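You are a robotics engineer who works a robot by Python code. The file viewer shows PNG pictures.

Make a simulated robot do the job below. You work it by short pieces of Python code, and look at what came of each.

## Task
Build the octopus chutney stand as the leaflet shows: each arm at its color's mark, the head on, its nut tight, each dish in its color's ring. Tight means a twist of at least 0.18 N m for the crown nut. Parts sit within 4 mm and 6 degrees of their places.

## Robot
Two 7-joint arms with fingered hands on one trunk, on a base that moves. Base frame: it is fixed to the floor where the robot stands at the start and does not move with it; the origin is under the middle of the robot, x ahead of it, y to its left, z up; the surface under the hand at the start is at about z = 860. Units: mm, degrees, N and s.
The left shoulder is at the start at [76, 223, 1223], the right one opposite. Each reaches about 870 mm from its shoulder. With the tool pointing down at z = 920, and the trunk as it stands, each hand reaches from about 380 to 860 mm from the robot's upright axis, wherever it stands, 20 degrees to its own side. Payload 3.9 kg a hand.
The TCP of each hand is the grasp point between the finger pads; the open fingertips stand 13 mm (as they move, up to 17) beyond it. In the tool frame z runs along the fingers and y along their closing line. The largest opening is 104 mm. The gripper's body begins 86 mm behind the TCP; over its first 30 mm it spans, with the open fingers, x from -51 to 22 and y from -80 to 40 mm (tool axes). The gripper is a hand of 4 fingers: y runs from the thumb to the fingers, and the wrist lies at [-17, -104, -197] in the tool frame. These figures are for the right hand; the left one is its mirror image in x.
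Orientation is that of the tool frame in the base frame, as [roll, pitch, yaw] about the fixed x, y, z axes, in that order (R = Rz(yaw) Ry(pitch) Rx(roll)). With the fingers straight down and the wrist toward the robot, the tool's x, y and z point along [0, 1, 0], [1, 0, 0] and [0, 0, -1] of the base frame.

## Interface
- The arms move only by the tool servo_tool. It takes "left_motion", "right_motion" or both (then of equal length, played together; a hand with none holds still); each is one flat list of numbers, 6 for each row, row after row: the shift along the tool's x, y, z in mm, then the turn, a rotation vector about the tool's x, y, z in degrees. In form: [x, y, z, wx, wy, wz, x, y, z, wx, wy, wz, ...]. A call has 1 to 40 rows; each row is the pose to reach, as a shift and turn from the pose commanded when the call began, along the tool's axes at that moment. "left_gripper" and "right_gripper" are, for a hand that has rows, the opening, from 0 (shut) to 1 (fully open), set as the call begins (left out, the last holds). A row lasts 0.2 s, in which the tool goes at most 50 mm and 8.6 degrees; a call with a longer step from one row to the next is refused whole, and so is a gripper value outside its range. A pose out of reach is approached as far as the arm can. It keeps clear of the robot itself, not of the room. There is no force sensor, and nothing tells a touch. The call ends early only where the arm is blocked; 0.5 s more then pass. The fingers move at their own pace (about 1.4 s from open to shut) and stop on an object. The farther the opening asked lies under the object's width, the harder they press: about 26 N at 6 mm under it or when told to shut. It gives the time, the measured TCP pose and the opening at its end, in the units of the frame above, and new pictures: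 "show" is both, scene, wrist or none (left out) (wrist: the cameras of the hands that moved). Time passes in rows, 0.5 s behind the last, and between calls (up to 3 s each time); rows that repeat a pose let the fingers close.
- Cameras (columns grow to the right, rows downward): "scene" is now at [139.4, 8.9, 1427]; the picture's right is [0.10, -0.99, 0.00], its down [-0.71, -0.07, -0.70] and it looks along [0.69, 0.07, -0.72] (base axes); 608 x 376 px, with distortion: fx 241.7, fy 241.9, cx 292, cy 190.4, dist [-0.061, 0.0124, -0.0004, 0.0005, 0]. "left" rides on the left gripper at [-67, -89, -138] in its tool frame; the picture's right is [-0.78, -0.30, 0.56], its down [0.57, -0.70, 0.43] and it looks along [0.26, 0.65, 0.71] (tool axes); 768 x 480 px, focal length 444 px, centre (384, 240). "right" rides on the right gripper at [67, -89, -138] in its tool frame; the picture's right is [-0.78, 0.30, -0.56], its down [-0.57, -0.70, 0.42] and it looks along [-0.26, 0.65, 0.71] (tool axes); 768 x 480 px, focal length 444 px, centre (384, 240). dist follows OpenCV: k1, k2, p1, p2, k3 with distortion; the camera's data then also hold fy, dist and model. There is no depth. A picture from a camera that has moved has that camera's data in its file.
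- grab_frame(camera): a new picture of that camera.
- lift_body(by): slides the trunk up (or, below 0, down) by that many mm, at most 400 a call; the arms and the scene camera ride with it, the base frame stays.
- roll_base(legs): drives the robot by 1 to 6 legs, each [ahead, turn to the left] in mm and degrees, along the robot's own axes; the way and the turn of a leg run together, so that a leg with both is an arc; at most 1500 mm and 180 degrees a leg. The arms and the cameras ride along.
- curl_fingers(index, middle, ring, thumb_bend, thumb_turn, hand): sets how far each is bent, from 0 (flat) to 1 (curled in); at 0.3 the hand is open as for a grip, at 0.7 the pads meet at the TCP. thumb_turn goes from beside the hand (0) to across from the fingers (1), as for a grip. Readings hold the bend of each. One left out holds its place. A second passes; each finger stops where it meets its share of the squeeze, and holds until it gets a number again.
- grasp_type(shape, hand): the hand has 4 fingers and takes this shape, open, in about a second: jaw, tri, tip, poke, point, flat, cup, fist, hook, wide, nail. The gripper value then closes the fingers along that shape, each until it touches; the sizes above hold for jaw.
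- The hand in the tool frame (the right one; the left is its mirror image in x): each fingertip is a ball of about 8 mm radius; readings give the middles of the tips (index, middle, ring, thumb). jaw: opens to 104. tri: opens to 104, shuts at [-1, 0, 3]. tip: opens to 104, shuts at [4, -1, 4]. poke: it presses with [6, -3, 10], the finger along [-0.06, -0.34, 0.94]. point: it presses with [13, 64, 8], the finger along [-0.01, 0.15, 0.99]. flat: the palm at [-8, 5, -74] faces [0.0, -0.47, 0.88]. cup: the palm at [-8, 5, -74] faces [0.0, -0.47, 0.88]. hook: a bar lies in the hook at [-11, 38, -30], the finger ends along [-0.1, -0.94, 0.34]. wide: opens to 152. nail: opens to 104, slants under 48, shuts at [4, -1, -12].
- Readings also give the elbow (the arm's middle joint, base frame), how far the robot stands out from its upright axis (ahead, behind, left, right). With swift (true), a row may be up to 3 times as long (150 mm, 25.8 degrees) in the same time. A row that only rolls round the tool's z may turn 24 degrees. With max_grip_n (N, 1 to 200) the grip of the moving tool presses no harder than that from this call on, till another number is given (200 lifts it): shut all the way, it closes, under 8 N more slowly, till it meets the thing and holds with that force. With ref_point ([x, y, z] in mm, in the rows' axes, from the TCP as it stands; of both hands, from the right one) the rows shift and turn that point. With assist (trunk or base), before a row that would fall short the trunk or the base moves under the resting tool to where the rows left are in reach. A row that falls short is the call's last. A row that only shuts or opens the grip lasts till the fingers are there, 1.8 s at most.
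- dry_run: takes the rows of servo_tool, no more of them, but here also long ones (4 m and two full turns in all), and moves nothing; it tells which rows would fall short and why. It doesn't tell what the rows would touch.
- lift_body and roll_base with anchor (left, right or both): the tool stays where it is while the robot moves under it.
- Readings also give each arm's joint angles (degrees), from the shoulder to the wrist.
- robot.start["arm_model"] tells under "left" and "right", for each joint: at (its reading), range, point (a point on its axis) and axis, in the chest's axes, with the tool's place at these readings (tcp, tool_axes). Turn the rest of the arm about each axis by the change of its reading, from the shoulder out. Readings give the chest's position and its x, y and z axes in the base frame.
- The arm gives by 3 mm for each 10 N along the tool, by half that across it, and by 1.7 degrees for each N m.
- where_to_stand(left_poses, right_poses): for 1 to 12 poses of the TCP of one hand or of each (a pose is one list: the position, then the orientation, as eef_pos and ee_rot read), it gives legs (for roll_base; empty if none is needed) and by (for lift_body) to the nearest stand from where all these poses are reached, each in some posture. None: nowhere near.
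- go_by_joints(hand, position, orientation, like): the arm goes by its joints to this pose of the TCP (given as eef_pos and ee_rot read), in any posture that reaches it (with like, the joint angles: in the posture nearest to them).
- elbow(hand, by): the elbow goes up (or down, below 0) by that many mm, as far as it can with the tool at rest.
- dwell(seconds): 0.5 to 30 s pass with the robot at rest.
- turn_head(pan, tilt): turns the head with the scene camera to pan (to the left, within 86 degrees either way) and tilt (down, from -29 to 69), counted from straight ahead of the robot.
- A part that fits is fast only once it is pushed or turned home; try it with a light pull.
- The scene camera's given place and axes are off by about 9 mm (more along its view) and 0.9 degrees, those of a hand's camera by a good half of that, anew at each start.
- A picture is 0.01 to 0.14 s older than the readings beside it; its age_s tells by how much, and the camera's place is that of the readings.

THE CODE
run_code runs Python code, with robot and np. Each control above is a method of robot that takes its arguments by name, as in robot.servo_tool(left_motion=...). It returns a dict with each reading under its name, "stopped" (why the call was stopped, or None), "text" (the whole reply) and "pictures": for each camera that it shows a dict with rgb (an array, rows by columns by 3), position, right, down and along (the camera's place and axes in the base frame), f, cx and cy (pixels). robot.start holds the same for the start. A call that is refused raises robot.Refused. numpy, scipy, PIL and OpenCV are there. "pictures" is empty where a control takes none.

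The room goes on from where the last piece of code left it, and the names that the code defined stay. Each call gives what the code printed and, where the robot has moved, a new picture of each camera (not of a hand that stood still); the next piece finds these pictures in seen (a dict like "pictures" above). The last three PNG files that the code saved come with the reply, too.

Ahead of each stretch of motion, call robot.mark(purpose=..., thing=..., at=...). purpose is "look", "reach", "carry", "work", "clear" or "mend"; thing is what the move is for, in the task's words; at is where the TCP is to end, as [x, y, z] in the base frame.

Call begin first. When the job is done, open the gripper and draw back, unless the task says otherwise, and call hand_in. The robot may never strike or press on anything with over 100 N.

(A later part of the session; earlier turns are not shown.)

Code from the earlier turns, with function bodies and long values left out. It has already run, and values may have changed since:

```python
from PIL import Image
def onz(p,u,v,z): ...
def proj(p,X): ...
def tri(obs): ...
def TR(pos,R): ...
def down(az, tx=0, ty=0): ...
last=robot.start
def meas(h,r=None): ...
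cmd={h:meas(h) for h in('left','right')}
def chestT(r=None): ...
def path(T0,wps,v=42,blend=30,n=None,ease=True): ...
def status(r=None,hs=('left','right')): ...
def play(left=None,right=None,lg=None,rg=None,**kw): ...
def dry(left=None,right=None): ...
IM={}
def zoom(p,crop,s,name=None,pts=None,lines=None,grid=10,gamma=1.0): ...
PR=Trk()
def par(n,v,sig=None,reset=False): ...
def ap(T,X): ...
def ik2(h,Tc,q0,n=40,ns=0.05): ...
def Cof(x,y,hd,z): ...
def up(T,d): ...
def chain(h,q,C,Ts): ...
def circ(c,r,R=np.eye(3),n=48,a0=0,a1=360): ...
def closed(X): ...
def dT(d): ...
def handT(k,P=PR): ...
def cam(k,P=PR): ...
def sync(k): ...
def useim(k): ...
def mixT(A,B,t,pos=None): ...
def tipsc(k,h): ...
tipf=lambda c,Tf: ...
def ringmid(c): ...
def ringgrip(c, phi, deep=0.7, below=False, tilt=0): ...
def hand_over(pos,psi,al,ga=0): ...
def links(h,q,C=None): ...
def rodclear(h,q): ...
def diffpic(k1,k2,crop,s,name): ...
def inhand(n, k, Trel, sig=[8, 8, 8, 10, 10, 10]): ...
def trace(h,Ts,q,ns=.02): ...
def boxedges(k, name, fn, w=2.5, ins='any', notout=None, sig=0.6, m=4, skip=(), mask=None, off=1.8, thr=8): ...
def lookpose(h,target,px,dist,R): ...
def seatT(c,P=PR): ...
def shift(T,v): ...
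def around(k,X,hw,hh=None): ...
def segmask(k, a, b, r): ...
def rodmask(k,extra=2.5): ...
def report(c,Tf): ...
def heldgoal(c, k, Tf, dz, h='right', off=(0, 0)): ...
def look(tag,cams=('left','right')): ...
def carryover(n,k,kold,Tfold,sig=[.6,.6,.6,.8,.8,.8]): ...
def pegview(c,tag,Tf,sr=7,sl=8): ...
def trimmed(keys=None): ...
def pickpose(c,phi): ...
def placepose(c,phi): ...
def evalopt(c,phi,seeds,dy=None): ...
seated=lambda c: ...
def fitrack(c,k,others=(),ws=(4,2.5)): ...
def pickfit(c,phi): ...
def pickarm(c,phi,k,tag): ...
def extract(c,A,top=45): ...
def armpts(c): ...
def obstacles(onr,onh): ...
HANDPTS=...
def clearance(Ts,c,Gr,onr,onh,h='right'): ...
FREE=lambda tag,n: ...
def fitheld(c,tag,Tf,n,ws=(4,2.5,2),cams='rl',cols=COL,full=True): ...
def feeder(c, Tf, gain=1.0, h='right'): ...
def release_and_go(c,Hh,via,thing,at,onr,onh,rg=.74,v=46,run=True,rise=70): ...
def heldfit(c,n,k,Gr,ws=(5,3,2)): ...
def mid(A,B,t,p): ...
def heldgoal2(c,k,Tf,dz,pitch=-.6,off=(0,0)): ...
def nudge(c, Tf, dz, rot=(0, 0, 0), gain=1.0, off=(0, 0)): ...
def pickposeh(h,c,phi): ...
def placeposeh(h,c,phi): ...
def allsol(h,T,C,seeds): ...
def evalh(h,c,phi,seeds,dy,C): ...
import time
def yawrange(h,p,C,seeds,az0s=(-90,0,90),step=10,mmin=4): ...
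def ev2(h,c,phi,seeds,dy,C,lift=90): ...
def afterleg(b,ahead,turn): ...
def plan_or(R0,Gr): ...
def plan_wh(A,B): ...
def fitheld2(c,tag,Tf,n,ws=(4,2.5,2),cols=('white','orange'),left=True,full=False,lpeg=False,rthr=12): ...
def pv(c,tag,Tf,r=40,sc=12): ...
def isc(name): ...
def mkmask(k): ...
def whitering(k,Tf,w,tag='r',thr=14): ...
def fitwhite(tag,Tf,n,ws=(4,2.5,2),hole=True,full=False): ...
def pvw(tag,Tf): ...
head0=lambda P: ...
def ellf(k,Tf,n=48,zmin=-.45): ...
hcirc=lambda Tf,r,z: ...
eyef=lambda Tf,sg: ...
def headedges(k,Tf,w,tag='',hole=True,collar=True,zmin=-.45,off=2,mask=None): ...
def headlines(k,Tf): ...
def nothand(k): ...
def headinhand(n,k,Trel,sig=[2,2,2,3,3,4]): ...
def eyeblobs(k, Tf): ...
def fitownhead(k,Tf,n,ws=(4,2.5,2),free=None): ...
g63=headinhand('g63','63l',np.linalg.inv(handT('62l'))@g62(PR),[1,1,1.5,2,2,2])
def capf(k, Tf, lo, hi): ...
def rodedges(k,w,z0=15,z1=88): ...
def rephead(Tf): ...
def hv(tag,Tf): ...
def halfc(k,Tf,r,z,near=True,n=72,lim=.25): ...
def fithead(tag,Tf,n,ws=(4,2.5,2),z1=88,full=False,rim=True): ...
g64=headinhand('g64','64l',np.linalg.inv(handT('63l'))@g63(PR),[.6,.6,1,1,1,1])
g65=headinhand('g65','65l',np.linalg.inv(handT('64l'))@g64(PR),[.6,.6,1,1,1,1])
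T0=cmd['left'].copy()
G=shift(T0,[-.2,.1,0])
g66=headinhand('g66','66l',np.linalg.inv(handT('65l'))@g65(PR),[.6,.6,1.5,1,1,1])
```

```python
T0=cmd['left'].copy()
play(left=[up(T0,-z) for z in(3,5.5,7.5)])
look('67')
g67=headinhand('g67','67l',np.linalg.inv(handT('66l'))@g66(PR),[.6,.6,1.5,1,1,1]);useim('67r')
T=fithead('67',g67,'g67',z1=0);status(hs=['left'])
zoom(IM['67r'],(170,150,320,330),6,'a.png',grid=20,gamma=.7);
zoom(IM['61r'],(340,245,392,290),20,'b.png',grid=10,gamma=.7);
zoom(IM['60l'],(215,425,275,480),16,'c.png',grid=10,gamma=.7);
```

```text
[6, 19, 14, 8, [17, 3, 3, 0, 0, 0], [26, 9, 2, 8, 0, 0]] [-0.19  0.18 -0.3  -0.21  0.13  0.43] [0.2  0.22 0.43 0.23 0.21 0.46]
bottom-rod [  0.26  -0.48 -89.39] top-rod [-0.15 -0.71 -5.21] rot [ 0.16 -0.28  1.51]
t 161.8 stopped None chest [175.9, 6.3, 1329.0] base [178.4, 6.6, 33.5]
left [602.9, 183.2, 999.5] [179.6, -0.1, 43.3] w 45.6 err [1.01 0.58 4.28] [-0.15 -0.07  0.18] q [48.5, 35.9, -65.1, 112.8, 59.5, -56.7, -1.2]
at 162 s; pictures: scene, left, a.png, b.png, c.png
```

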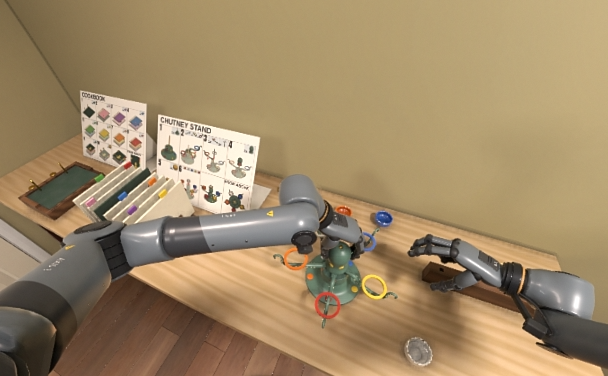

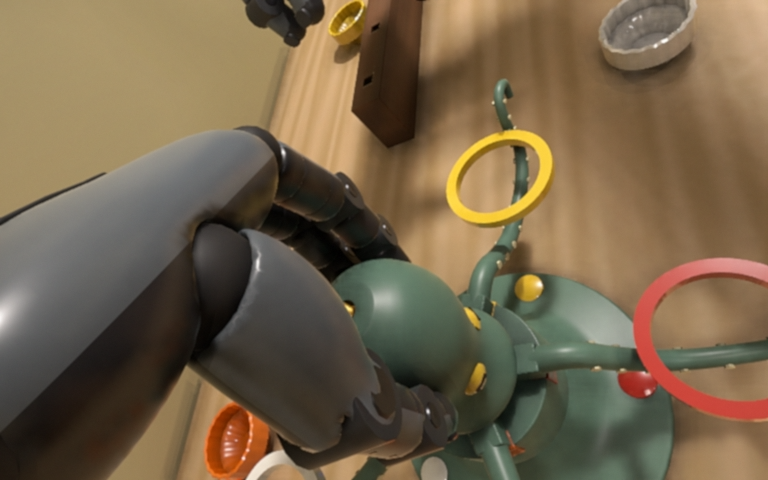

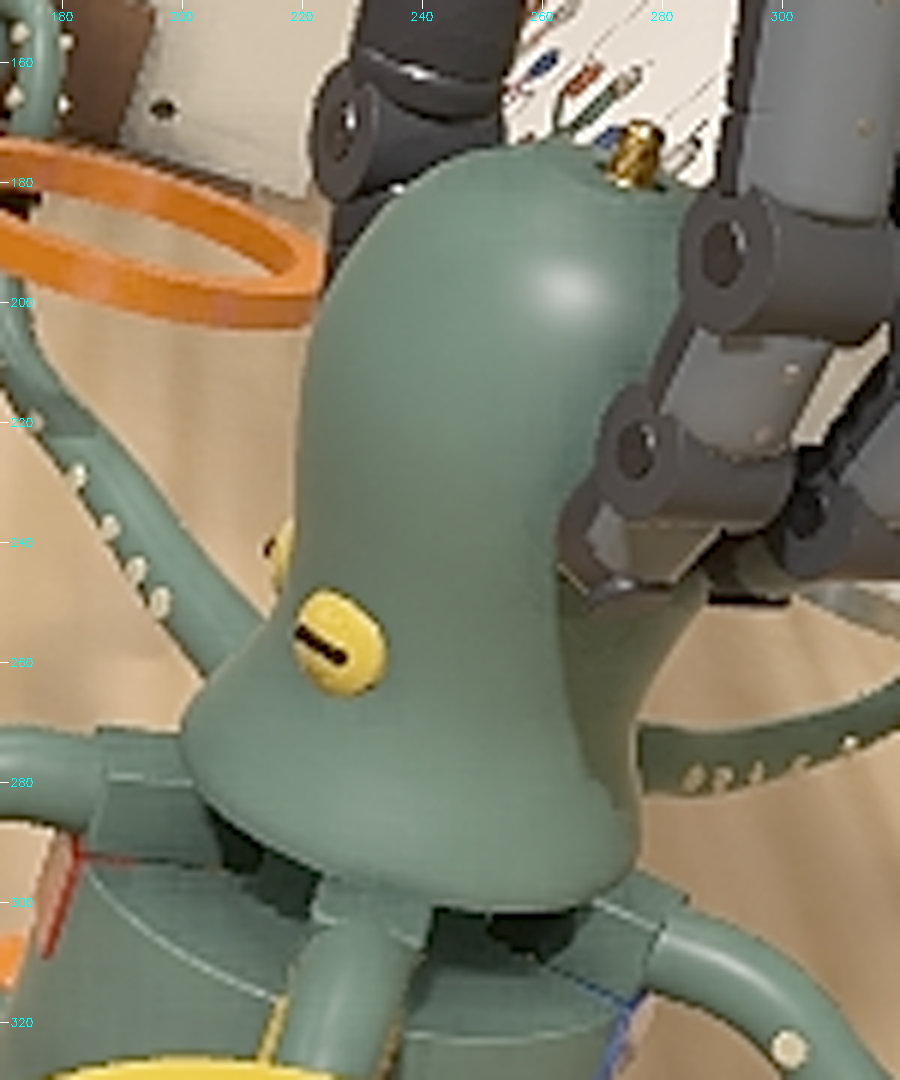

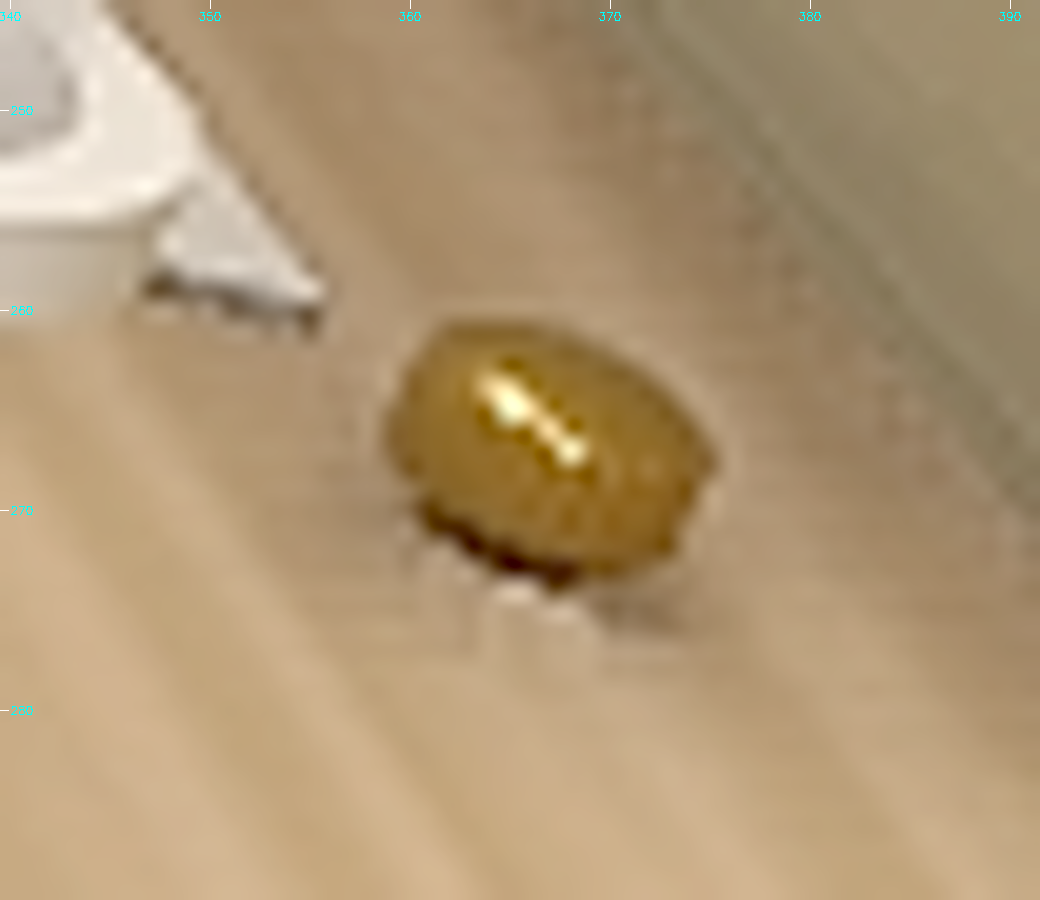

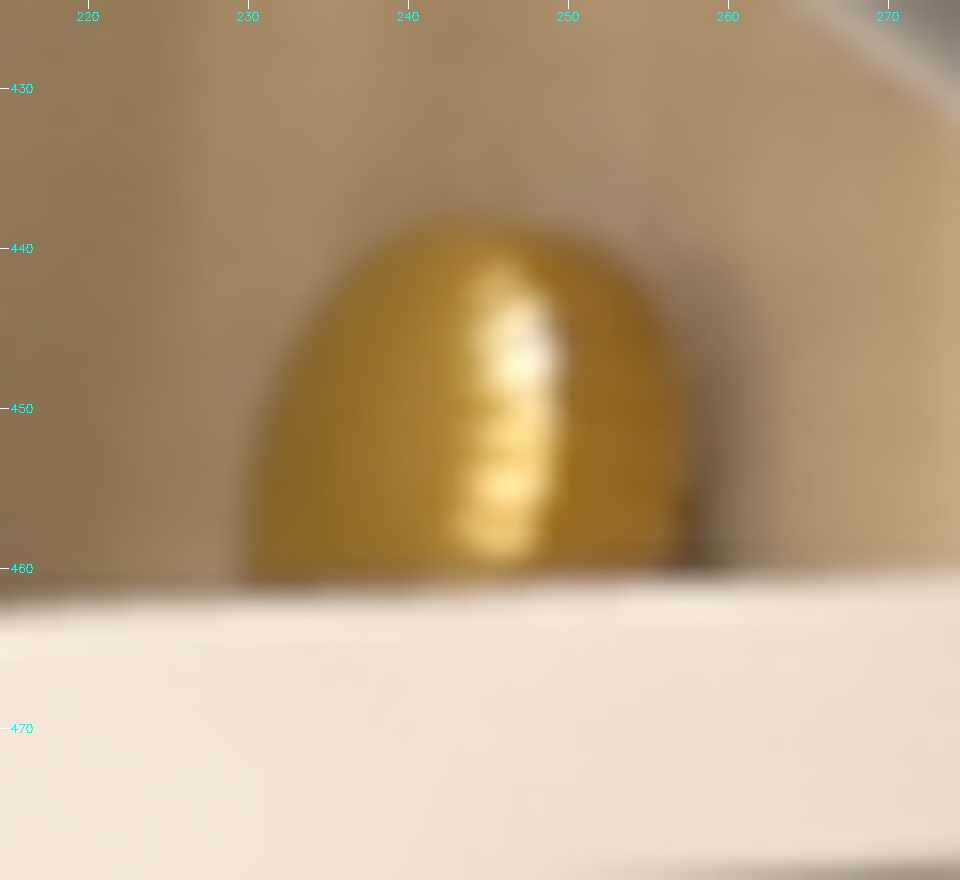

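```python
nc=np.array([769,528,868.]);good=[]
for k,p in IM.items():
    if not isinstance(p,dict) or 'cam' not in p or k[-1] not in 'lrs':continue
    try:c=cam(k)
    except Exception as e:continue
    d=nc-c['position']
    if d@c['along']<50:continue
    q=proj(c,nc[None])[0];H,W=p['rgb'].shape[:2]
    if 8<q[0]<W-8 and 8<q[1]<H-8:
        pa=p['rgb'][int(q[1])-3:int(q[1])+4,int(q[0])-3:int(q[0])+4].reshape(-1,3).astype(float)
        if isc('peg')(pa).sum()>5:good.append(k);print(k,q.round(),round(np.linalg.norm(d)),'az',round(np.degrees(np.arctan2(-d[1],-d[0]))),'el',round(np.degrees(np.arcsin(-d[2]/np.linalg.norm(d)))))
print(IM['0l']['rgb'].shape)
```

```text
0s [167. 166.] 996 az -140 el 34
1s [166. 165.] 994 az -140 el 34
2s [166. 165.] 994 az -140 el 34
3s [175. 192.] 863 az -131 el 40
4s [176. 192.] 866 az -131 el 40
6s [175. 191.] 862 az -131 el 40
7r [282. 256.] 897 az -88 el 23
8r [282. 256.] 897 az -88 el 23
8s [176. 191.] 864 az -131 el 40
9r [282. 256.] 897 az -88 el 23
9s [176. 191.] 864 az -131 el 40
10r [282. 257.] 897 az -88 el 23
11r [282. 257.] 897 az -88 el 23
13r [405. 155.] 806 az -84 el 23
14r [423. 140.] 773 az -84 el 27
15s [176. 192.] 865 az -131 el 40
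19s [176. 191.] 864 az -131 el 40
29s [176. 191.] 864 az -131 el 40
42s [176. 191.] 864 az -131 el 40
46l [425. 359.] 647 az -178 el 36
46s [281. 190.] 931 az -137 el 45
47l [425. 358.] 647 az -178 el 36
48l [425. 359.] 647 az -178 el 36
49l [425. 358.] 648 az -178 el 36
50l [425. 359.] 647 az -178 el 36
51l [425. 358.] 647 az -178 el 36
52l [425. 359.] 647 az -178 el 36
53l [251. 445.] 452 az -179 el 40
56l [251. 445.] 452 az -179 el 40
57l [252. 445.] 452 az -179 el 40
58l [252. 445.] 452 az -179 el 40
59l [251. 445.] 452 az -179 el 40
60l [251. 444.] 452 az -179 el 40
61r [364. 268.] 724 az -103 el 19
63r [363. 268.] 723 az -103 el 19
64r [363. 268.] 723 az -103 el 19
65r [363. 268.] 723 az -103 el 19
66r [363. 268.] 724 az -103 el 19
67r [363. 268.] 724 az -103 el 19
(480, 768, 3)
at 162 s; pictures: none, as the robot has not moved
```

```python
t=[zoom(IM[k],around(k,nc,22),11,grid=10,gamma=.7) for k in('46l','14r','46s')]
Image.fromarray(np.hstack([x[:480,:480] for x in t])).save('a.png')
zoom(IM['46s'],(215,125,325,235),9,'b.png',grid=10,gamma=.8)
zoom(IM['61r'],(230,60,420,290),4.6,'c.png',grid=20,gamma=.8);
```

```text
at 162 s; pictures: a.png, b.png, c.png
```

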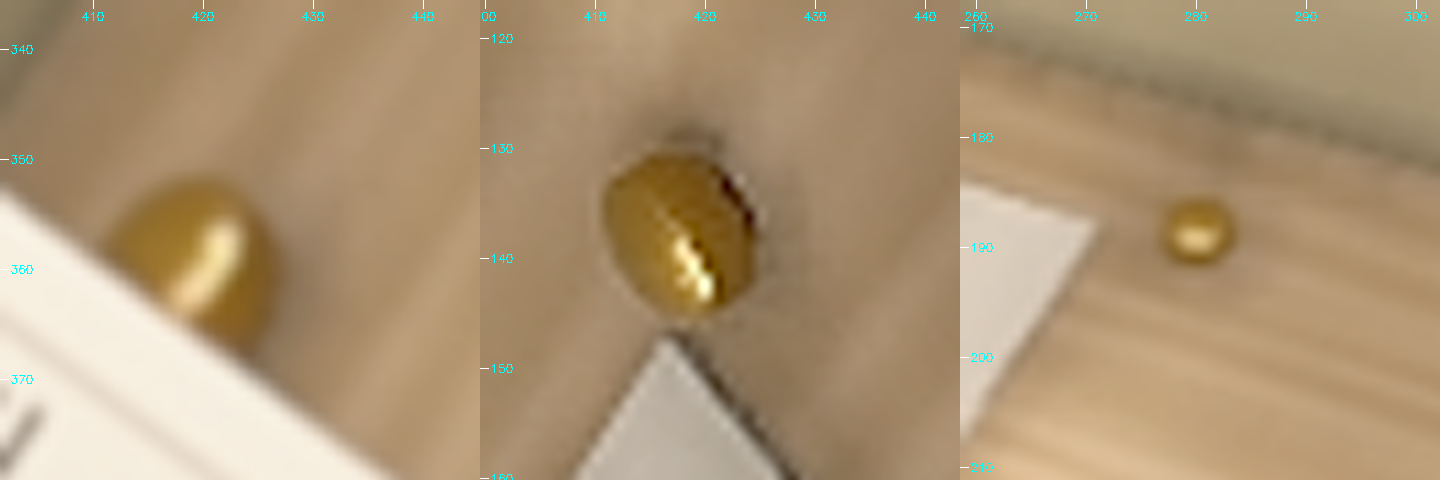

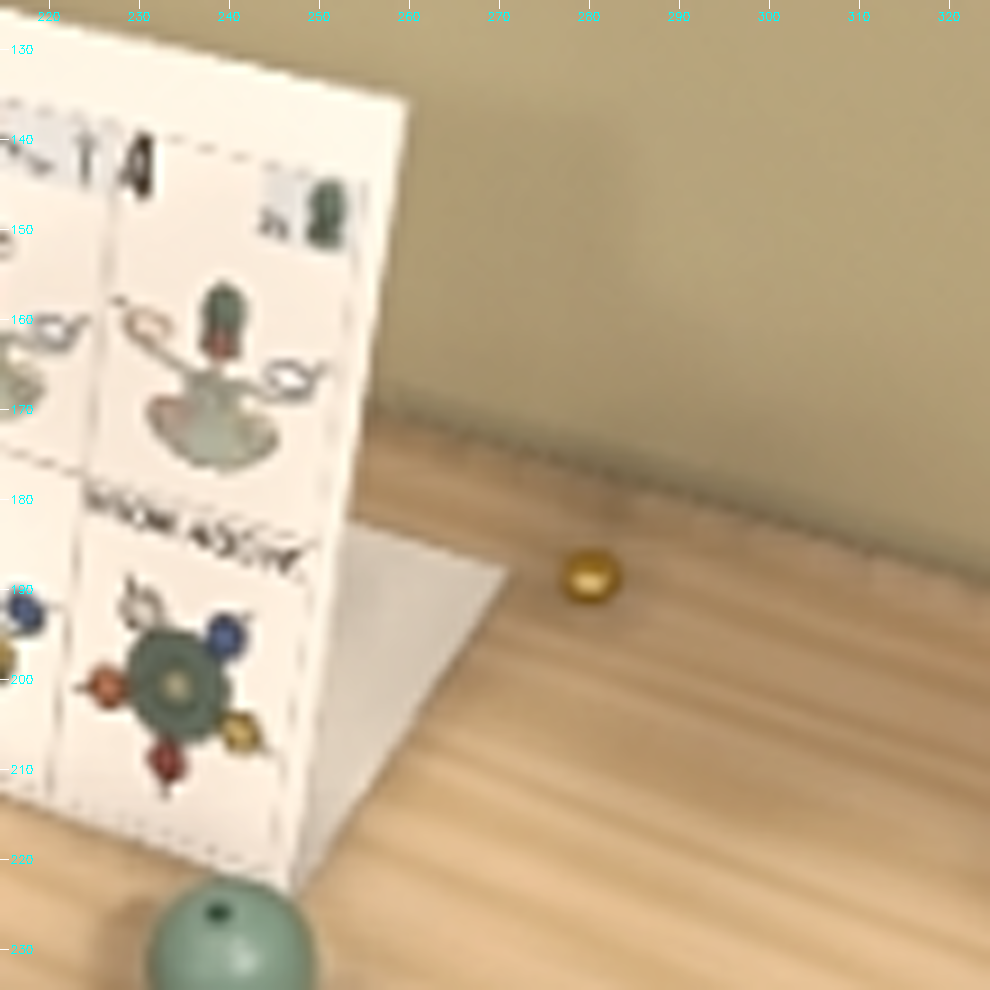

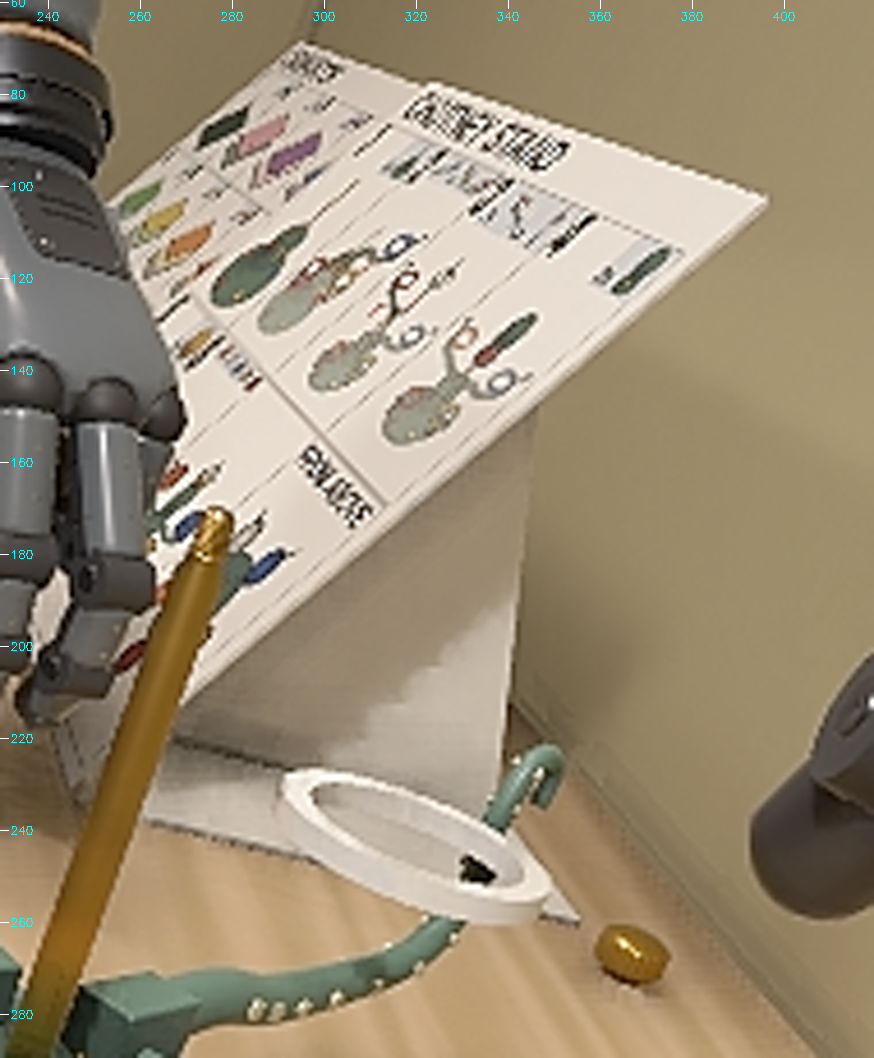

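```python
X,e=tri([(cam('61r'),367.0,267.0),(cam('14r'),417.6,137.8),(cam('46l'),419.2,361.2),(cam('46s'),280.2,188.6),(cam('60l'),243.8,454.5)]);print('nut',X,e)
print('top corner',tri([(cam('61r'),396.3,103),(cam('46s'),259.8,135.8)]))
print('foot corner',tri([(cam('61r'),355.7,259.5),(cam('46s'),271.2,188),(cam('14r'),416.5,146.8)]))
print('bottom corner',onz(cam('46s'),247.5,223.5,861),onz(cam('46l'),514.5,438,861))
print('top left',tri([(cam('61r'),323,77.5),(cam('46s'),157.3,113.2)]))
for uv in((341,212.5),(417,289)):print('table far edge',onz(cam('61r'),*uv,861))
for uv in((257,171.5),(324,189.5)):print('table far edge s',onz(cam('46s'),*uv,861))
par('nut0',X[:2],[5,5],reset=True);par('nutg',[12.5,864,873,3.],[2,3,3,2],reset=True)
def nutlines(k,c0=None,R=np.eye(3)):
    g=PR['nutg'];c0=np.r_[PR['nut0'],861.] if c0 is None else c0;c=cam(k)
    return [proj(c,closed(circ(c0+R@[0,0,z-861],g[0],R))) for z in g[1:3]]
t=[zoom(IM[k],around(k,X,20),11,lines=nutlines(k),grid=10,gamma=.7) for k in('60l','46l','14r','61r')]
Image.fromarray(np.hstack([x[:430,:430] for x in t])).save('a.png')
```

```text
nut [774.78 536.7  868.29] [0.4, 1.5, 1.0, 0.9, 0.2]
top corner (array([ 719.71,  558.1 , 1124.23]), [0.1, 0.1])
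foot corner (array([759.73, 571.14, 862.44]), [0.1, 1.2, 1.1])
bottom corner [580.44 517.64 861.  ] [578.51 516.58 861.  ]
top left (array([ 600.04,  959.81, 1123.02]), [0.3, 0.3])
table far edge [744.07 865.99 861.  ]
table far edge [870.14 535.62 861.  ]
table far edge s [794.66 684.98 861.  ]
table far edge s [882.15 404.76 861.  ]
at 162 s; pictures: a.png
```

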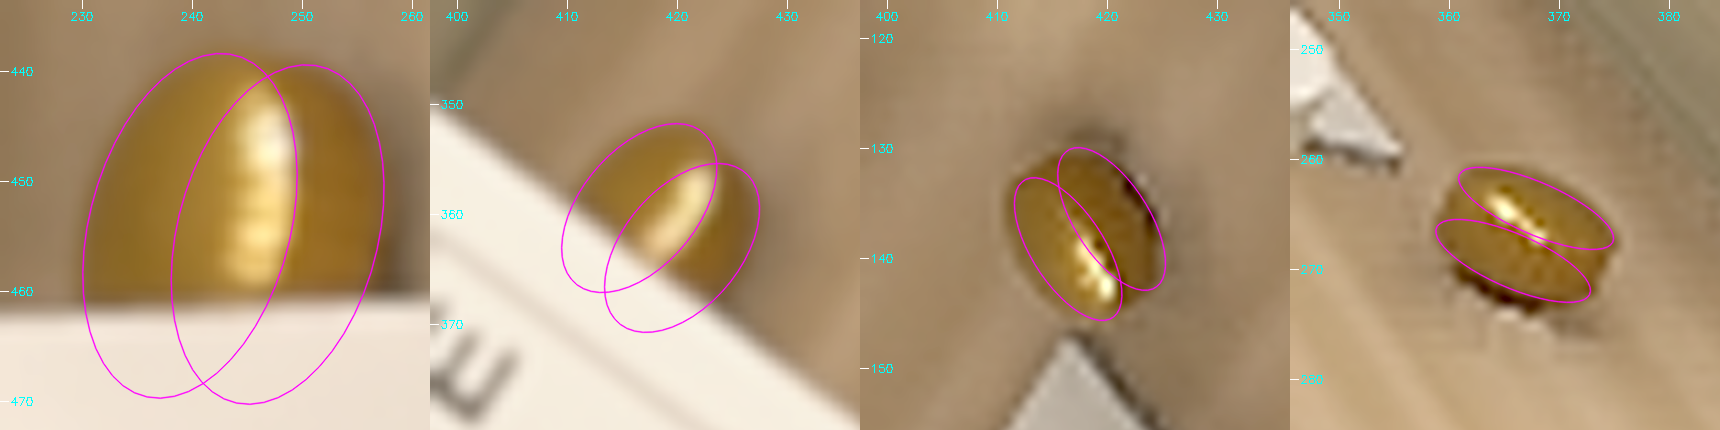

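```python
NP=np.array([774.8,536.7,874.]);NT=np.array([602.9,186.5,1037.])
qL=np.array(last['left_joint angles']);qR=np.array(last['right_joint angles'])
seedsL=[qL,np.array([60,30,-60,60,90,-40,-60]),np.array([60,30,-60,60,-90,40,120]),np.array([60,30,-60,60,-90,40,-100]),np.array([50,40,-50,60,20,-50,-20]),np.array([60,30,-60,60,-60,-40,60])]
def rng(h,p,az0,q0,C,step=12,mmin=6,q2min=3):
    lim=[];Ci=np.linalg.inv(C)
    for sg in(-1,1):
        q=q0.copy();a=az0
        for i in range(36):
            q2,e,m=ik2(h,Ci@TR(p,down(a+sg*step)),q,n=14,ns=.05)
            if e>1.5 or m<mmin or q2[1]<q2min:break
            q=q2;a+=sg*step
        lim.append(a)
    return lim
b0=np.array(last['robot x, y, heading']);t0=time.time()
for leg in[(0,0),(0,-20),(0,-30),(60,-10),(60,-22),(110,-10),(110,-22),(110,-35),(150,-20)]:
    b=afterleg(b0,*leg);print('==',leg,b.round(),'u',round(b[0]*.961+b[1]*.276))
    for z in(1130,1230,1329):
        Cz=Cof(*b,z);print('   pick z',z,[[(round(m),round(q[3]),round(q[4])) for m,q in allsol('left',TR(NP,down(az)),Cz,seedsL[:4])[:2]] for az in(50,66)])
print(time.time()-t0)
```

```text
== (0, 0) [178.   7.  34.] u 173
   pick z 1130 [[(45, 51, 35), (29, 31, -101)], [(38, 40, 32), (18, 20, -104)]]
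   pick z 1230 [[(32, 34, 33), (7, 9, -104)], [(17, 19, 82)]]
   pick z 1329 [[], []]
== (0, -20) [178.   7.  14.] u 173
   pick z 1130 [[(54, 66, -110), (41, 83, 39)], [(50, 61, -111), (31, 78, 36)]]
   pick z 1230 [[(51, 58, -113), (48, 73, 27)], [(50, 53, -114), (38, 67, 21)]]
   pick z 1329 [[(53, 55, 17), (38, 40, -112)], [(45, 47, 11), (32, 34, -112)]]
== (0, -30) [178.   7.   4.] u 173
   pick z 1130 [[(52, 76, -112), (44, 93, 44)], [(48, 72, -114), (33, 90, 42)]]
   pick z 1230 [[(50, 84, 31), (48, 69, -116)], [(47, 65, -117), (38, 79, 27)]]
   pick z 1329 [[(59, 68, 20), (47, 54, -117)], [(49, 62, 14), (47, 50, -117)]]
== (60, -10) [231.  35.  24.] u 232
   pick z 1130 [[(52, 73, -112), (36, 90, 36)], [(47, 69, -112), (26, 85, 34)]]
   pick z 1230 [[(47, 66, -117), (43, 80, 22)], [(48, 61, -116), (33, 74, 16)]]
   pick z 1329 [[(51, 63, 12), (45, 51, -119)], [(45, 56, 6), (43, 45, -118)]]
== (60, -22) [233.  29.  12.] u 233
   pick z 1130 [[(48, 86, -116), (39, 102, 40)], [(45, 83, -116), (28, 99, 40)]]
   pick z 1230 [[(44, 93, 26), (42, 79, -122)], [(43, 76, -121), (32, 89, 22)]]
   pick z 1329 [[(54, 77, 14), (37, 66, -127)], [(43, 72, 8), (40, 62, -124)]]
== (110, -10) [275.  59.  24.] u 281
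   pick z 1130 [[(47, 88, -117), (33, 104, 36)], [(44, 84, -115), (23, 100, 36)]]
   pick z 1230 [[(40, 81, -124), (39, 94, 20)], [(43, 77, -121), (28, 89, 15)]]
   pick z 1329 [[(50, 78, 8), (35, 69, -129)], [(40, 73, 1), (40, 64, -124)]]
== (110, -22) [279.  48.  12.] u 282
   pick z 1130 [[(45, 99, -119), (30, 114, 40)], [(42, 96, -119), (26, 112, 41)]]
   pick z 1230 [[(39, 105, 24), (36, 93, -128)], [(38, 89, -126), (29, 101, 21)]]
   pick z 1329 [[(50, 90, 11), (29, 81, -135)], [(39, 86, 5), (34, 77, -130)]]
== (110, -35) [283.  36.  -2.] u 282
   pick z 1130 [[(36, 106, -114), (24, 120, 44)], [(40, 104, -117), (24, 120, 49)]]
   pick z 1230 [[(37, 100, -127), (31, 113, 31)], [(38, 98, -126), (33, 111, 30)]]
   pick z 1329 [[(46, 98, 15), (26, 89, -138)], [(42, 95, 12), (31, 87, -133)]]
== (150, -20) [315.  66.  14.] u 321
   pick z 1130 [[(37, 107, -121), (22, 122, 38)], [(40, 104, -120), (24, 119, 40)]]
   pick z 1230 [[(32, 101, -132), (32, 112, 21)], [(36, 98, -128), (26, 109, 19)]]
   pick z 1329 [[(47, 97, 7), (24, 90, -140)], [(36, 93, 2), (30, 86, -134)]]
7.053230047225952
at 162 s; pictures: none, as the robot has not moved
```

```python
for leg,z in[((0,0),1329),((0,-20),1329),((0,-20),1290),((0,-25),1329),((0,-25),1380),((30,-15),1329),((-30,-28),1329)]:
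    b=afterleg(b0,*leg);Cz=Cof(*b,z);print('==',leg,z)
    for m,q in allsol('left',TR(NP,down(56)),Cz,seedsL[:4])[:2]+[(0,None)]*(leg==(0,0)):
        if q is None:
            for m,q in allsol('left',TR(NT,down(-60)),Cz,seedsL):print('   at hub',q.round(),rng('left',NT,-60,q,Cz))
            continue
        for aze in(40,0,-40):
            A=TR(NP,down(56));W=[up(A,60),TR([700,380,1080],down(56+(aze-56)*.4)),TR(NT+[0,0,20],down(aze)),TR(NT,down(aze))]
            r,q2=chain('left',q,Cz,W);print('   pick',round(m),q.round().astype(int),'to az',aze,[x[1] if x[0]<2 else -x[0] for x in r],q2.round().astype(int),rng('left',NT,aze,q2,Cz) if r[-1][0]<2 else '')
```

```text
== (0, 0) 1329
   at hub [ 67.  41. -75.  91. -80.  50. 139.] [-192, -48]
   at hub [ 56.  38. -63. 112.  77. -60. -16.] [-216, 36]
== (0, -20) 1329
   pick 50 [ 38  33 -41  52  15 -58  75] to az 40 [48, 15, 1, 4] [  40   42  -66  131   17 -111  105] [4, 40]
   pick 50 [ 38  33 -41  52  15 -58  75] to az 0 [48, 27, 5, 7] [ 26  51 -54 137  18 -82  62] [-240, 24]
   pick 50 [ 38  33 -41  52  15 -58  75] to az -40 [48, 27, 8, 10] [ 26  59 -44 134  50 -62  16] [-232, 32]
   pick 37 [  66   44  -96   39 -113   41 -107] to az 40 [49, 44, 24, 25] [  99   50 -103  119 -120   79  -57] [-32, 304]
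   pick 37 [  66   44  -96   39 -113   41 -107] to az 0 [49, 42, 17, 18] [  84   68  -91  126 -131   58 -101] [-36, 312]
   pick 37 [  66   44  -96   39 -113   41 -107] to az -40 [49, 42, -7, -2] [  81   75  -97  117  -96   28 -172] 
== (0, -20) 1290
   pick 51 [ 38  38 -41  61  18 -64  74] to az 40 [44, 14, 4, 7] [  64   54  -79  137   38 -105  121] [40, 40]
   pick 51 [ 38  38 -41  61  18 -64  74] to az 0 [44, 25, 2, 3] [ 35  57 -55 141  27 -83  68] [0, 0]
   pick 51 [ 38  38 -41  61  18 -64  74] to az -40 [44, 25, 6, 7] [ 30  62 -42 137  56 -64  18] [-232, -40]
   pick 45 [  70   50  -95   47 -114   45 -105] to az 40 [51, 42, 23, 23] [ 103   53 -101  121 -116   81  -60] [-32, 304]
   pick 45 [  70   50  -95   47 -114   45 -105] to az 0 [51, 41, 16, 16] [  88   71  -89  128 -124   59 -104] [-36, 312]
   pick 45 [  70   50  -95   47 -114   45 -105] to az -40 [51, 41, -16, -12] [  77   78  -86  119  -93   35 -172] 
== (0, -25) 1329
   pick 56 [ 32  40 -38  60  16 -59  76] to az 40 [47, 16, 1, 5] [  38   50  -66  136   19 -110  110] [40, 40]
   pick 56 [ 32  40 -38  60  16 -59  76] to az 0 [47, 24, 2, 4] [ 19  56 -49 140  17 -82  64] [0, 0]
   pick 56 [ 32  40 -38  60  16 -59  76] to az -40 [47, 23, 4, 6] [ 18  65 -38 138  50 -60  18] [-244, -40]
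   pick 45 [  64   54  -95   47 -115   41 -102] to az 40 [49, 39, 20, 21] [  96   57 -102  123 -122   82  -56] [-32, 304]
   pick 45 [  64   54  -95   47 -115   41 -102] to az 0 [49, 37, 13, 13] [  78   75  -88  131 -133   59 -101] [-36, 300]
   pick 45 [  64   54  -95   47 -115   41 -102] to az -40 [49, 38, -2, 1] [  77   83  -94  121  -99   28 -171] [-40, 308]
== (0, -25) 1380
   pick 44 [ 34  33 -38  46  12 -51  77] to az 40 [54, 20, 5, 9] [  11   28  -50  124  -11 -106   83] [-236, 40]
   pick 44 [ 34  33 -38  46  12 -51  77] to az 0 [54, 28, 8, 10] [ 11  49 -49 134   8 -77  59] [-240, 36]
   pick 44 [ 34  33 -38  46  12 -51  77] to az -40 [54, 27, 9, 11] [ 14  61 -43 133  43 -55  15] [-244, 44]
   pick 30 [  59   44  -95   32 -112   36 -106] to az 40 [46, 40, 23, 25] [  91   52 -105  119 -128   80  -52] [-32, 304]
   pick 30 [  59   44  -95   32 -112   36 -106] to az 0 [46, 39, 15, 17] [  72   70  -90  127 -142   58  -97] [-36, 300]
   pick 30 [  59   44  -95   32 -112   36 -106] to az -40 [46, 40, 7, 13] [  87   75 -112  116 -108   18 -159] [-40, 308]
== (30, -15) 1329
   pick 52 [ 38  29 -43  57  12 -61  75] to az 40 [46, 13, -9, 2] [  41   36  -71  131   15 -113  105] [16, 40]
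   pick 52 [ 38  29 -43  57  12 -61  75] to az 0 [46, 24, 5, 7] [ 29  46 -60 137  15 -85  62] [0, 24]
   pick 52 [ 38  29 -43  57  12 -61  75] to az -40 [46, 25, 7, 8] [ 29  54 -50 136  47 -64  17] [-232, 20]
   pick 43 [  69   42  -98   45 -116   43 -101] to az 40 [48, 42, 24, 26] [ 104   41 -105  118 -118   78  -53] [-32, 304]
   pick 43 [  69   42  -98   45 -116   43 -101] to az 0 [48, 39, 16, 17] [  88   60  -94  127 -132   59  -97] [-36, 300]
   pick 43 [  69   42  -98   45 -116   43 -101] to az -40 [48, 39, 5, 7] [  89   67 -103  118 -100   26 -165] [-40, 308]
== (-30, -28) 1329
   pick 50 [ 35  40 -38  52  19 -56  75] to az 40 [50, 19, 4, 8] [  38   55  -63  134   23 -107  110] [28, 40]
   pick 50 [ 35  40 -38  52  19 -56  75] to az 0 [50, 28, 4, 6] [ 19  60 -45 138  21 -78  65] [0, 36]
   pick 50 [ 35  40 -38  52  19 -56  75] to az -40 [50, 27, 8, 9] [ 17  68 -35 135  54 -57  16] [-232, 32]
   pick 35 [  61   52  -92   37 -110   39 -110] to az 40 [47, 44, 22, 23] [  92   62 -100  121 -124   81  -60] [-32, 304]
   pick 35 [  61   52  -92   37 -110   39 -110] to az 0 [47, 42, 16, 17] [  76   79  -86  127 -131   57 -104] [-24, 312]
   pick 35 [  61   52  -92   37 -110   39 -110] to az -40 [47, 43, -27, -22] [  71   85  -89  117  -93   28 -172]
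at 162 s; pictures: none, as the robot has not moved
```

```python
sync('67l')
for a0,a1 in((-45,45),(-45,-250)):
    azs=list(np.arange(a0,a1+np.sign(a1-a0),np.sign(a1-a0)*10))
    r=dry(left=[TR(NT,down(a)) for a in azs]);print(azs);print(r['text'][:420])
print([l for l in last['text'].split('\n') if 'allow' in l])
Cz=Cof(176,6.5,33.5,1200)
for az in(46,56,66):
    for m,q in allsol('left',TR(NP,down(az)),Cz,[qL,seedsL[4]])[:1]:
        Lk=links('left',q,Cz);print(az,round(m),q.round(),np.c_[Lk[:,:2]@[[.961,-.276],[.276,.961]],Lk[:,2]].round().tolist())
```

```text
sync left [2.28 0.34 3.46] [-0.13 -0.02  0.06]
[np.int64(-45), np.int64(-35), np.int64(-25), np.int64(-15), np.int64(-5), np.int64(5), np.int64(15), np.int64(25), np.int64(35), np.int64(45)]
every row is in reach
left fingertips at the last pose, as now bent (base frame): [[629.0, 202.0, 1029.0], [614.0, 216.0, 1029.0], [577.0, 205.0, 1097.0], [576.0, 162.0, 1030.0]]
[np.int64(-45), np.int64(-55), np.int64(-65), np.int64(-75), np.int64(-85), np.int64(-95), np.int64(-105), np.int64(-115), np.int64(-125), np.int64(-135), np.int64(-145), np.int64(-155), np.int64(-165), np.int64(-175), np.int64(-185), np.int64(-195), np.int64(-205), np.int64(-215), np.int64(-225), np.int64(-235), np.int64(-245)]
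left hand would fall short: row 20, 21 (row 20: joint 6, 7 at its end (1 is at the shoulder); short by 1.0 mm and 18.0 degrees; another posture of the arm reaches the last pose; with assist the robot looks for a place from which the rows are in reach)
left fingertips at the last pose, as now bent (base frame): [[598.0, 218.0, 1029.0], [579.0, 209.0, 1029.0], [577.0, 170.0, 1097.0], [617.0, 155.0, 1030.0]]
["left joints allow a turn about the tool's z of: [180.0, -110.0]"]
46 39 [ 66.  17. -57.  41.  34. -58.  57.] [[189.0, 193.0, 1212.0], [445.0, 280.0, 1103.0], [554.0, 277.0, 1074.0], [775.0, 215.0, 1040.0], [794.0, 264.0, 1071.0], [823.0, 281.0, 1027.0], [893.0, 302.0, 874.0]]
56 33 [ 68.  13. -59.  35.  32. -61.  67.] [[190.0, 193.0, 1212.0], [454.0, 259.0, 1110.0], [562.0, 258.0, 1078.0], [783.0, 200.0, 1037.0], [802.0, 248.0, 1071.0], [827.0, 269.0, 1027.0], [893.0, 302.0, 874.0]]
66 24 [ 75.   9. -76.  26.  46. -61.  78.] [[191.0, 193.0, 1215.0], [466.0, 231.0, 1130.0], [574.0, 237.0, 1097.0], [792.0, 187.0, 1034.0], [813.0, 233.0, 1071.0], [834.0, 258.0, 1027.0], [893.0, 302.0, 874.0]]
at 162 s; pictures: scene
```

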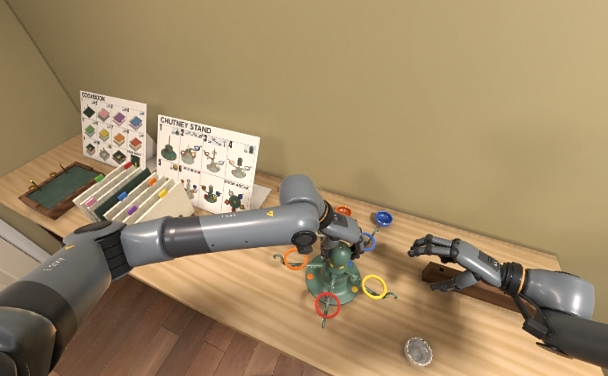

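```python
U=np.array([np.cos(np.radians(16.2)),np.sin(np.radians(16.2)),0]);V=np.array([-U[1],U[0],0])
def uline(k,u,z=861,v=(-500,700)):
    X=np.array([U*u+V*t+[0,0,z] for t in np.linspace(*v,60)]);c=cam(k);X=X[(X-c['position'])@c['along']>30];return proj(c,X)
cols=[(255,0,255),(0,255,255),(255,255,0)]
zoom(IM['60l'],(180,330,280,480),6,'a.png',lines=[(uline('60l',u),c) for u,c in zip((950,960,970),cols)],grid=20)
zoom(IM['46r'],(0,0,260,220),4,'b.png',lines=[(uline('46r',u),c) for u,c in zip((950,960,970),cols)],grid=20)
zoom(IM['53r'],(200,0,420,160),4.5,'c.png',lines=[(uline('53r',u,v=(-800,0)),c) for u,c in zip((950,960,970),cols)],grid=20,gamma=.6)
print(NP@U,NP@V)
```

```text
893.7700742737499 299.22731214362057
at 162 s; pictures: a.png, b.png, c.png
```

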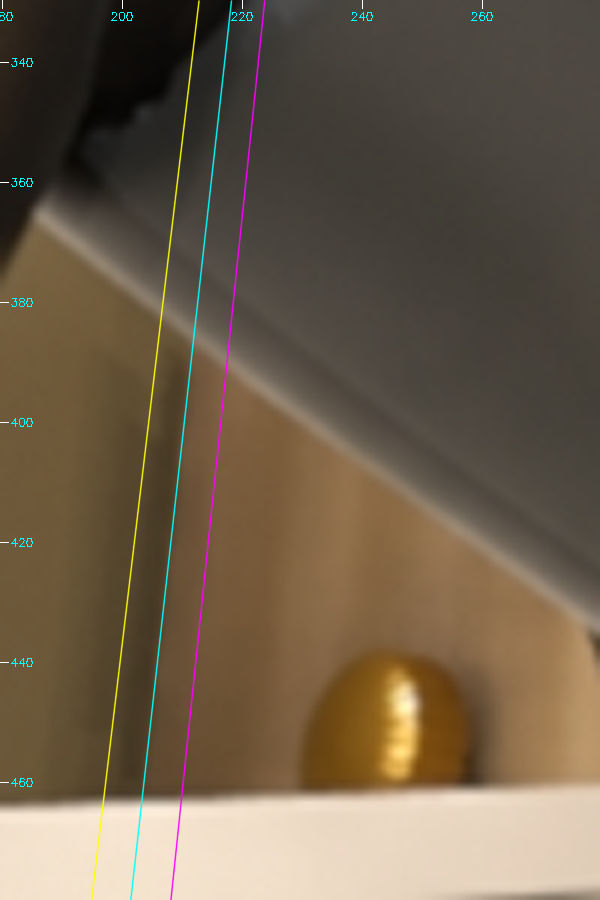

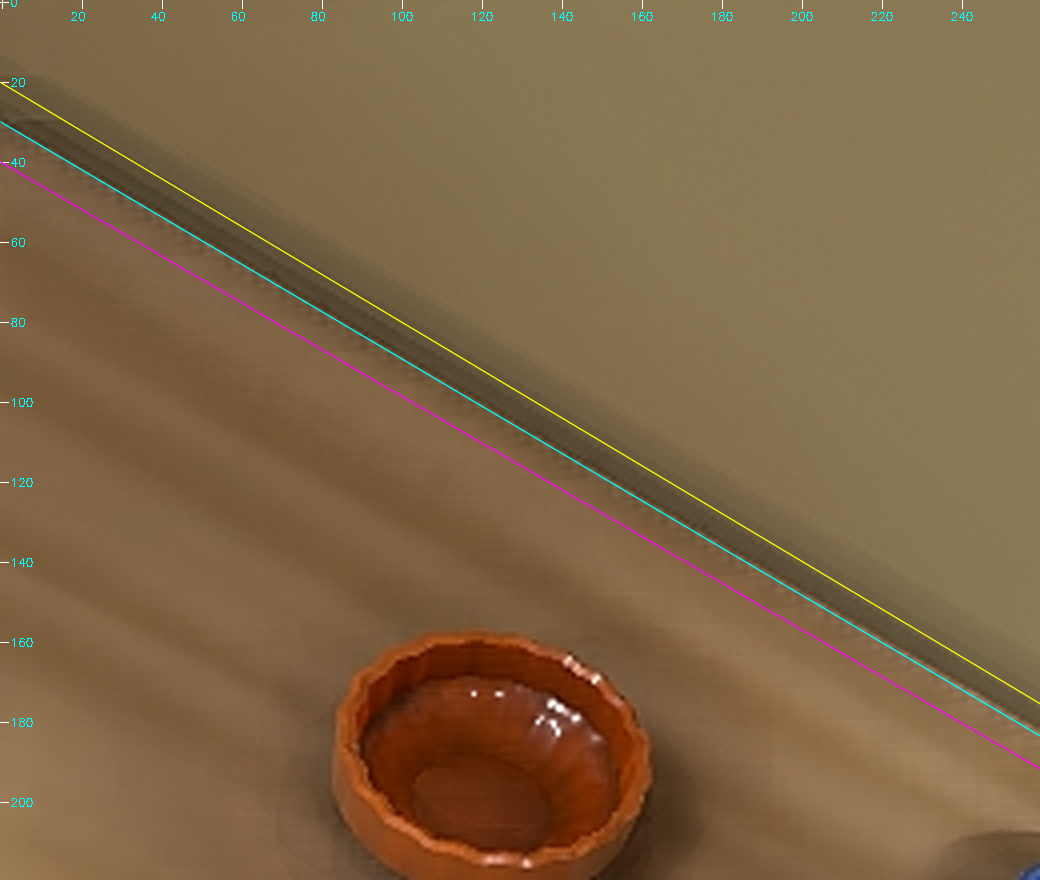

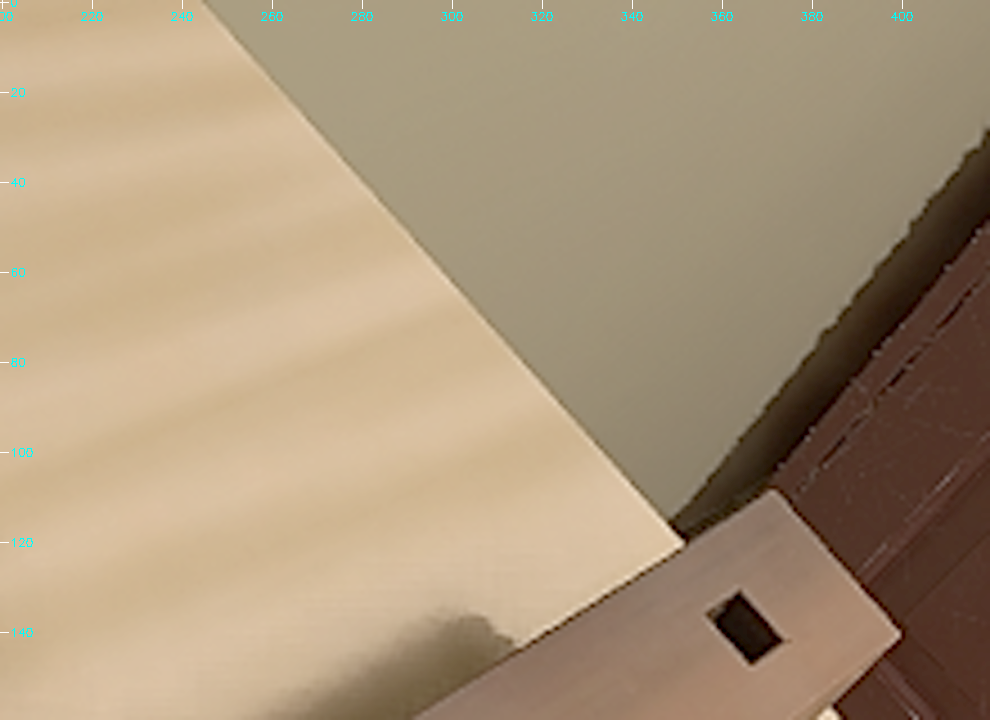

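```python
AZN=52;L0=cmd['left'].copy()
GN=TR([774.8,536.7,873.8],down(AZN))@TR([-.5,1.5,0],np.eye(3))
HN=shift(GN,-V*45-U*5+[0,0,185])
Ts1=[up(L0,0),up(L0,0),up(L0,6),up(L0,22)]
Ts2=path(up(L0,22),[up(L0,72),mixT(L0,HN,.6,np.array([715,350,1072.])),HN],v=48,blend=30)
print(len(Ts2),dry(left=Ts1+Ts2)['text'][:200])
b,q2=trace('left',Ts1+Ts2,np.array(last['left_joint angles']));print(b.T[:2],q2.round())
LEAF=np.array([[579.5,517,861.]])+np.linspace(0,1,30)[:,None]*np.array([140.2,41.1,263.])
HLp=np.vstack([HANDPTS*[-1,1,1],[[51,0,-60],[51,-40,-100],[51,30,-70],[51,-80,-110]]])
def leafclear(Ts):return [round(np.linalg.norm(ap(T,HLp)[:,None]-LEAF,axis=2).min()) for T in Ts]
print(leafclear(Ts2),leafclear([up(HN,-z) for z in(30,60,90,130)]),leafclear(path(up(HN,-130),[up(GN,22),GN],v=15)))
C2=chestT();C2[2,3]-=130
print(chain('left',q2,C2,[up(HN,-130),up(GN,22),GN]));print(chain('right',np.array(last['right_joint angles']),C2,[meas('right')]))
print(np.array([T[:3,3] for T in Ts2]).round().T)
```

```text
15 every row is in reach
left fingertips at the last pose, as now bent (base frame): [[806.0, 512.0, 1051.0], [790.0, 524.0, 1051.0], [755.0, 509.0, 1119.0], [759.0, 466.0, 1052.0]]
[[ 0  0  0  0  0  0  0  0  0  0  0  0  0  0  0  0  0  0  0]
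 [31 31 31 29 28 27 29 31 33 36 40 44 46 45 44 44 44 43 41]] [ 70.  18. -61.  51.  35. -70.  68.]
[304, 300, 284, 270, 246, 222, 200, 177, 152, 124, 97, 72, 53, 45, 42] [49, 59, 63, 69] [65, 59, 55, 52, 47, 48, 49]
([(0, 42), (0, 40), (0, 36)], array([ 69.11,  15.69, -64.88,  37.82,  37.94, -58.29,  64.78]))
([(0, 15)], array([ 24.96, 124.21, -69.55, 129.27,  34.91,  48.78,  52.17]))
[[ 604.  614.  629.  643.  658.  672.  687.  701.  715.  729.  742.  756.  769.  779.  784.]
 [ 183.  198.  220.  242.  264.  285.  307.  329.  352.  379.  406.  434.  462.  483.  493.]
 [1043. 1071. 1071. 1071. 1071. 1071. 1072. 1072. 1071. 1069. 1067. 1064. 1062. 1060. 1059.]]
at 162 s; pictures: scene
```

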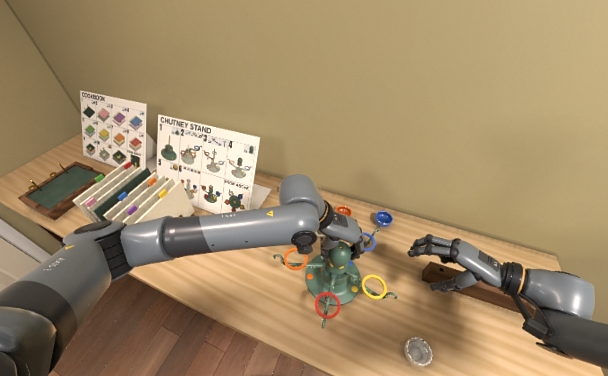

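```python
cmd['left']=shift(cmd['left'],[-1.3,0,-3.3])
Ts1=[up(L0,-.5),up(L0,0),up(L0,6),up(L0,26),up(L0,56)]
Ts2=path(up(L0,56),[shift(L0,[6,10,72]),mixT(L0,HN,.6,np.array([715,350,1072.])),HN],v=48,blend=20)
robot.mark(purpose='clear',thing='head',at=list(up(L0,56)[:3,3]))
play(left=Ts1,lg=.74)
robot.mark(purpose='reach',thing='crown nut',at=list(GN[:3,3]))
play(left=Ts2,lg=.42);status()
look('68')
zoom(IM['68r'],(170,150,320,330),5,'a.png',grid=20,gamma=.7);
```

```text
t 166.7 stopped None chest [177.0, 7.0, 1329.1] base [178.4, 6.6, 33.5]
left [784.3, 494.3, 1058.1] [-180.0, 0.0, 142.2] w 43.8 err [ 0.43  1.33 -0.7 ] [-0.   0.   0.2] q [69.1, 16.8, -57.4, 49.4, 32.0, -70.3, 66.8]
right [674.7, 6.7, 1026.6] [143.4, -16.0, 177.8] w 78.5 err [-0.19 -2.13  1.22] [-0.1  -0.27  0.03] q [19.9, 103.1, -74.6, 117.0, 32.6, 44.9, 40.2]
at 167 s; pictures: scene, left, a.png
```

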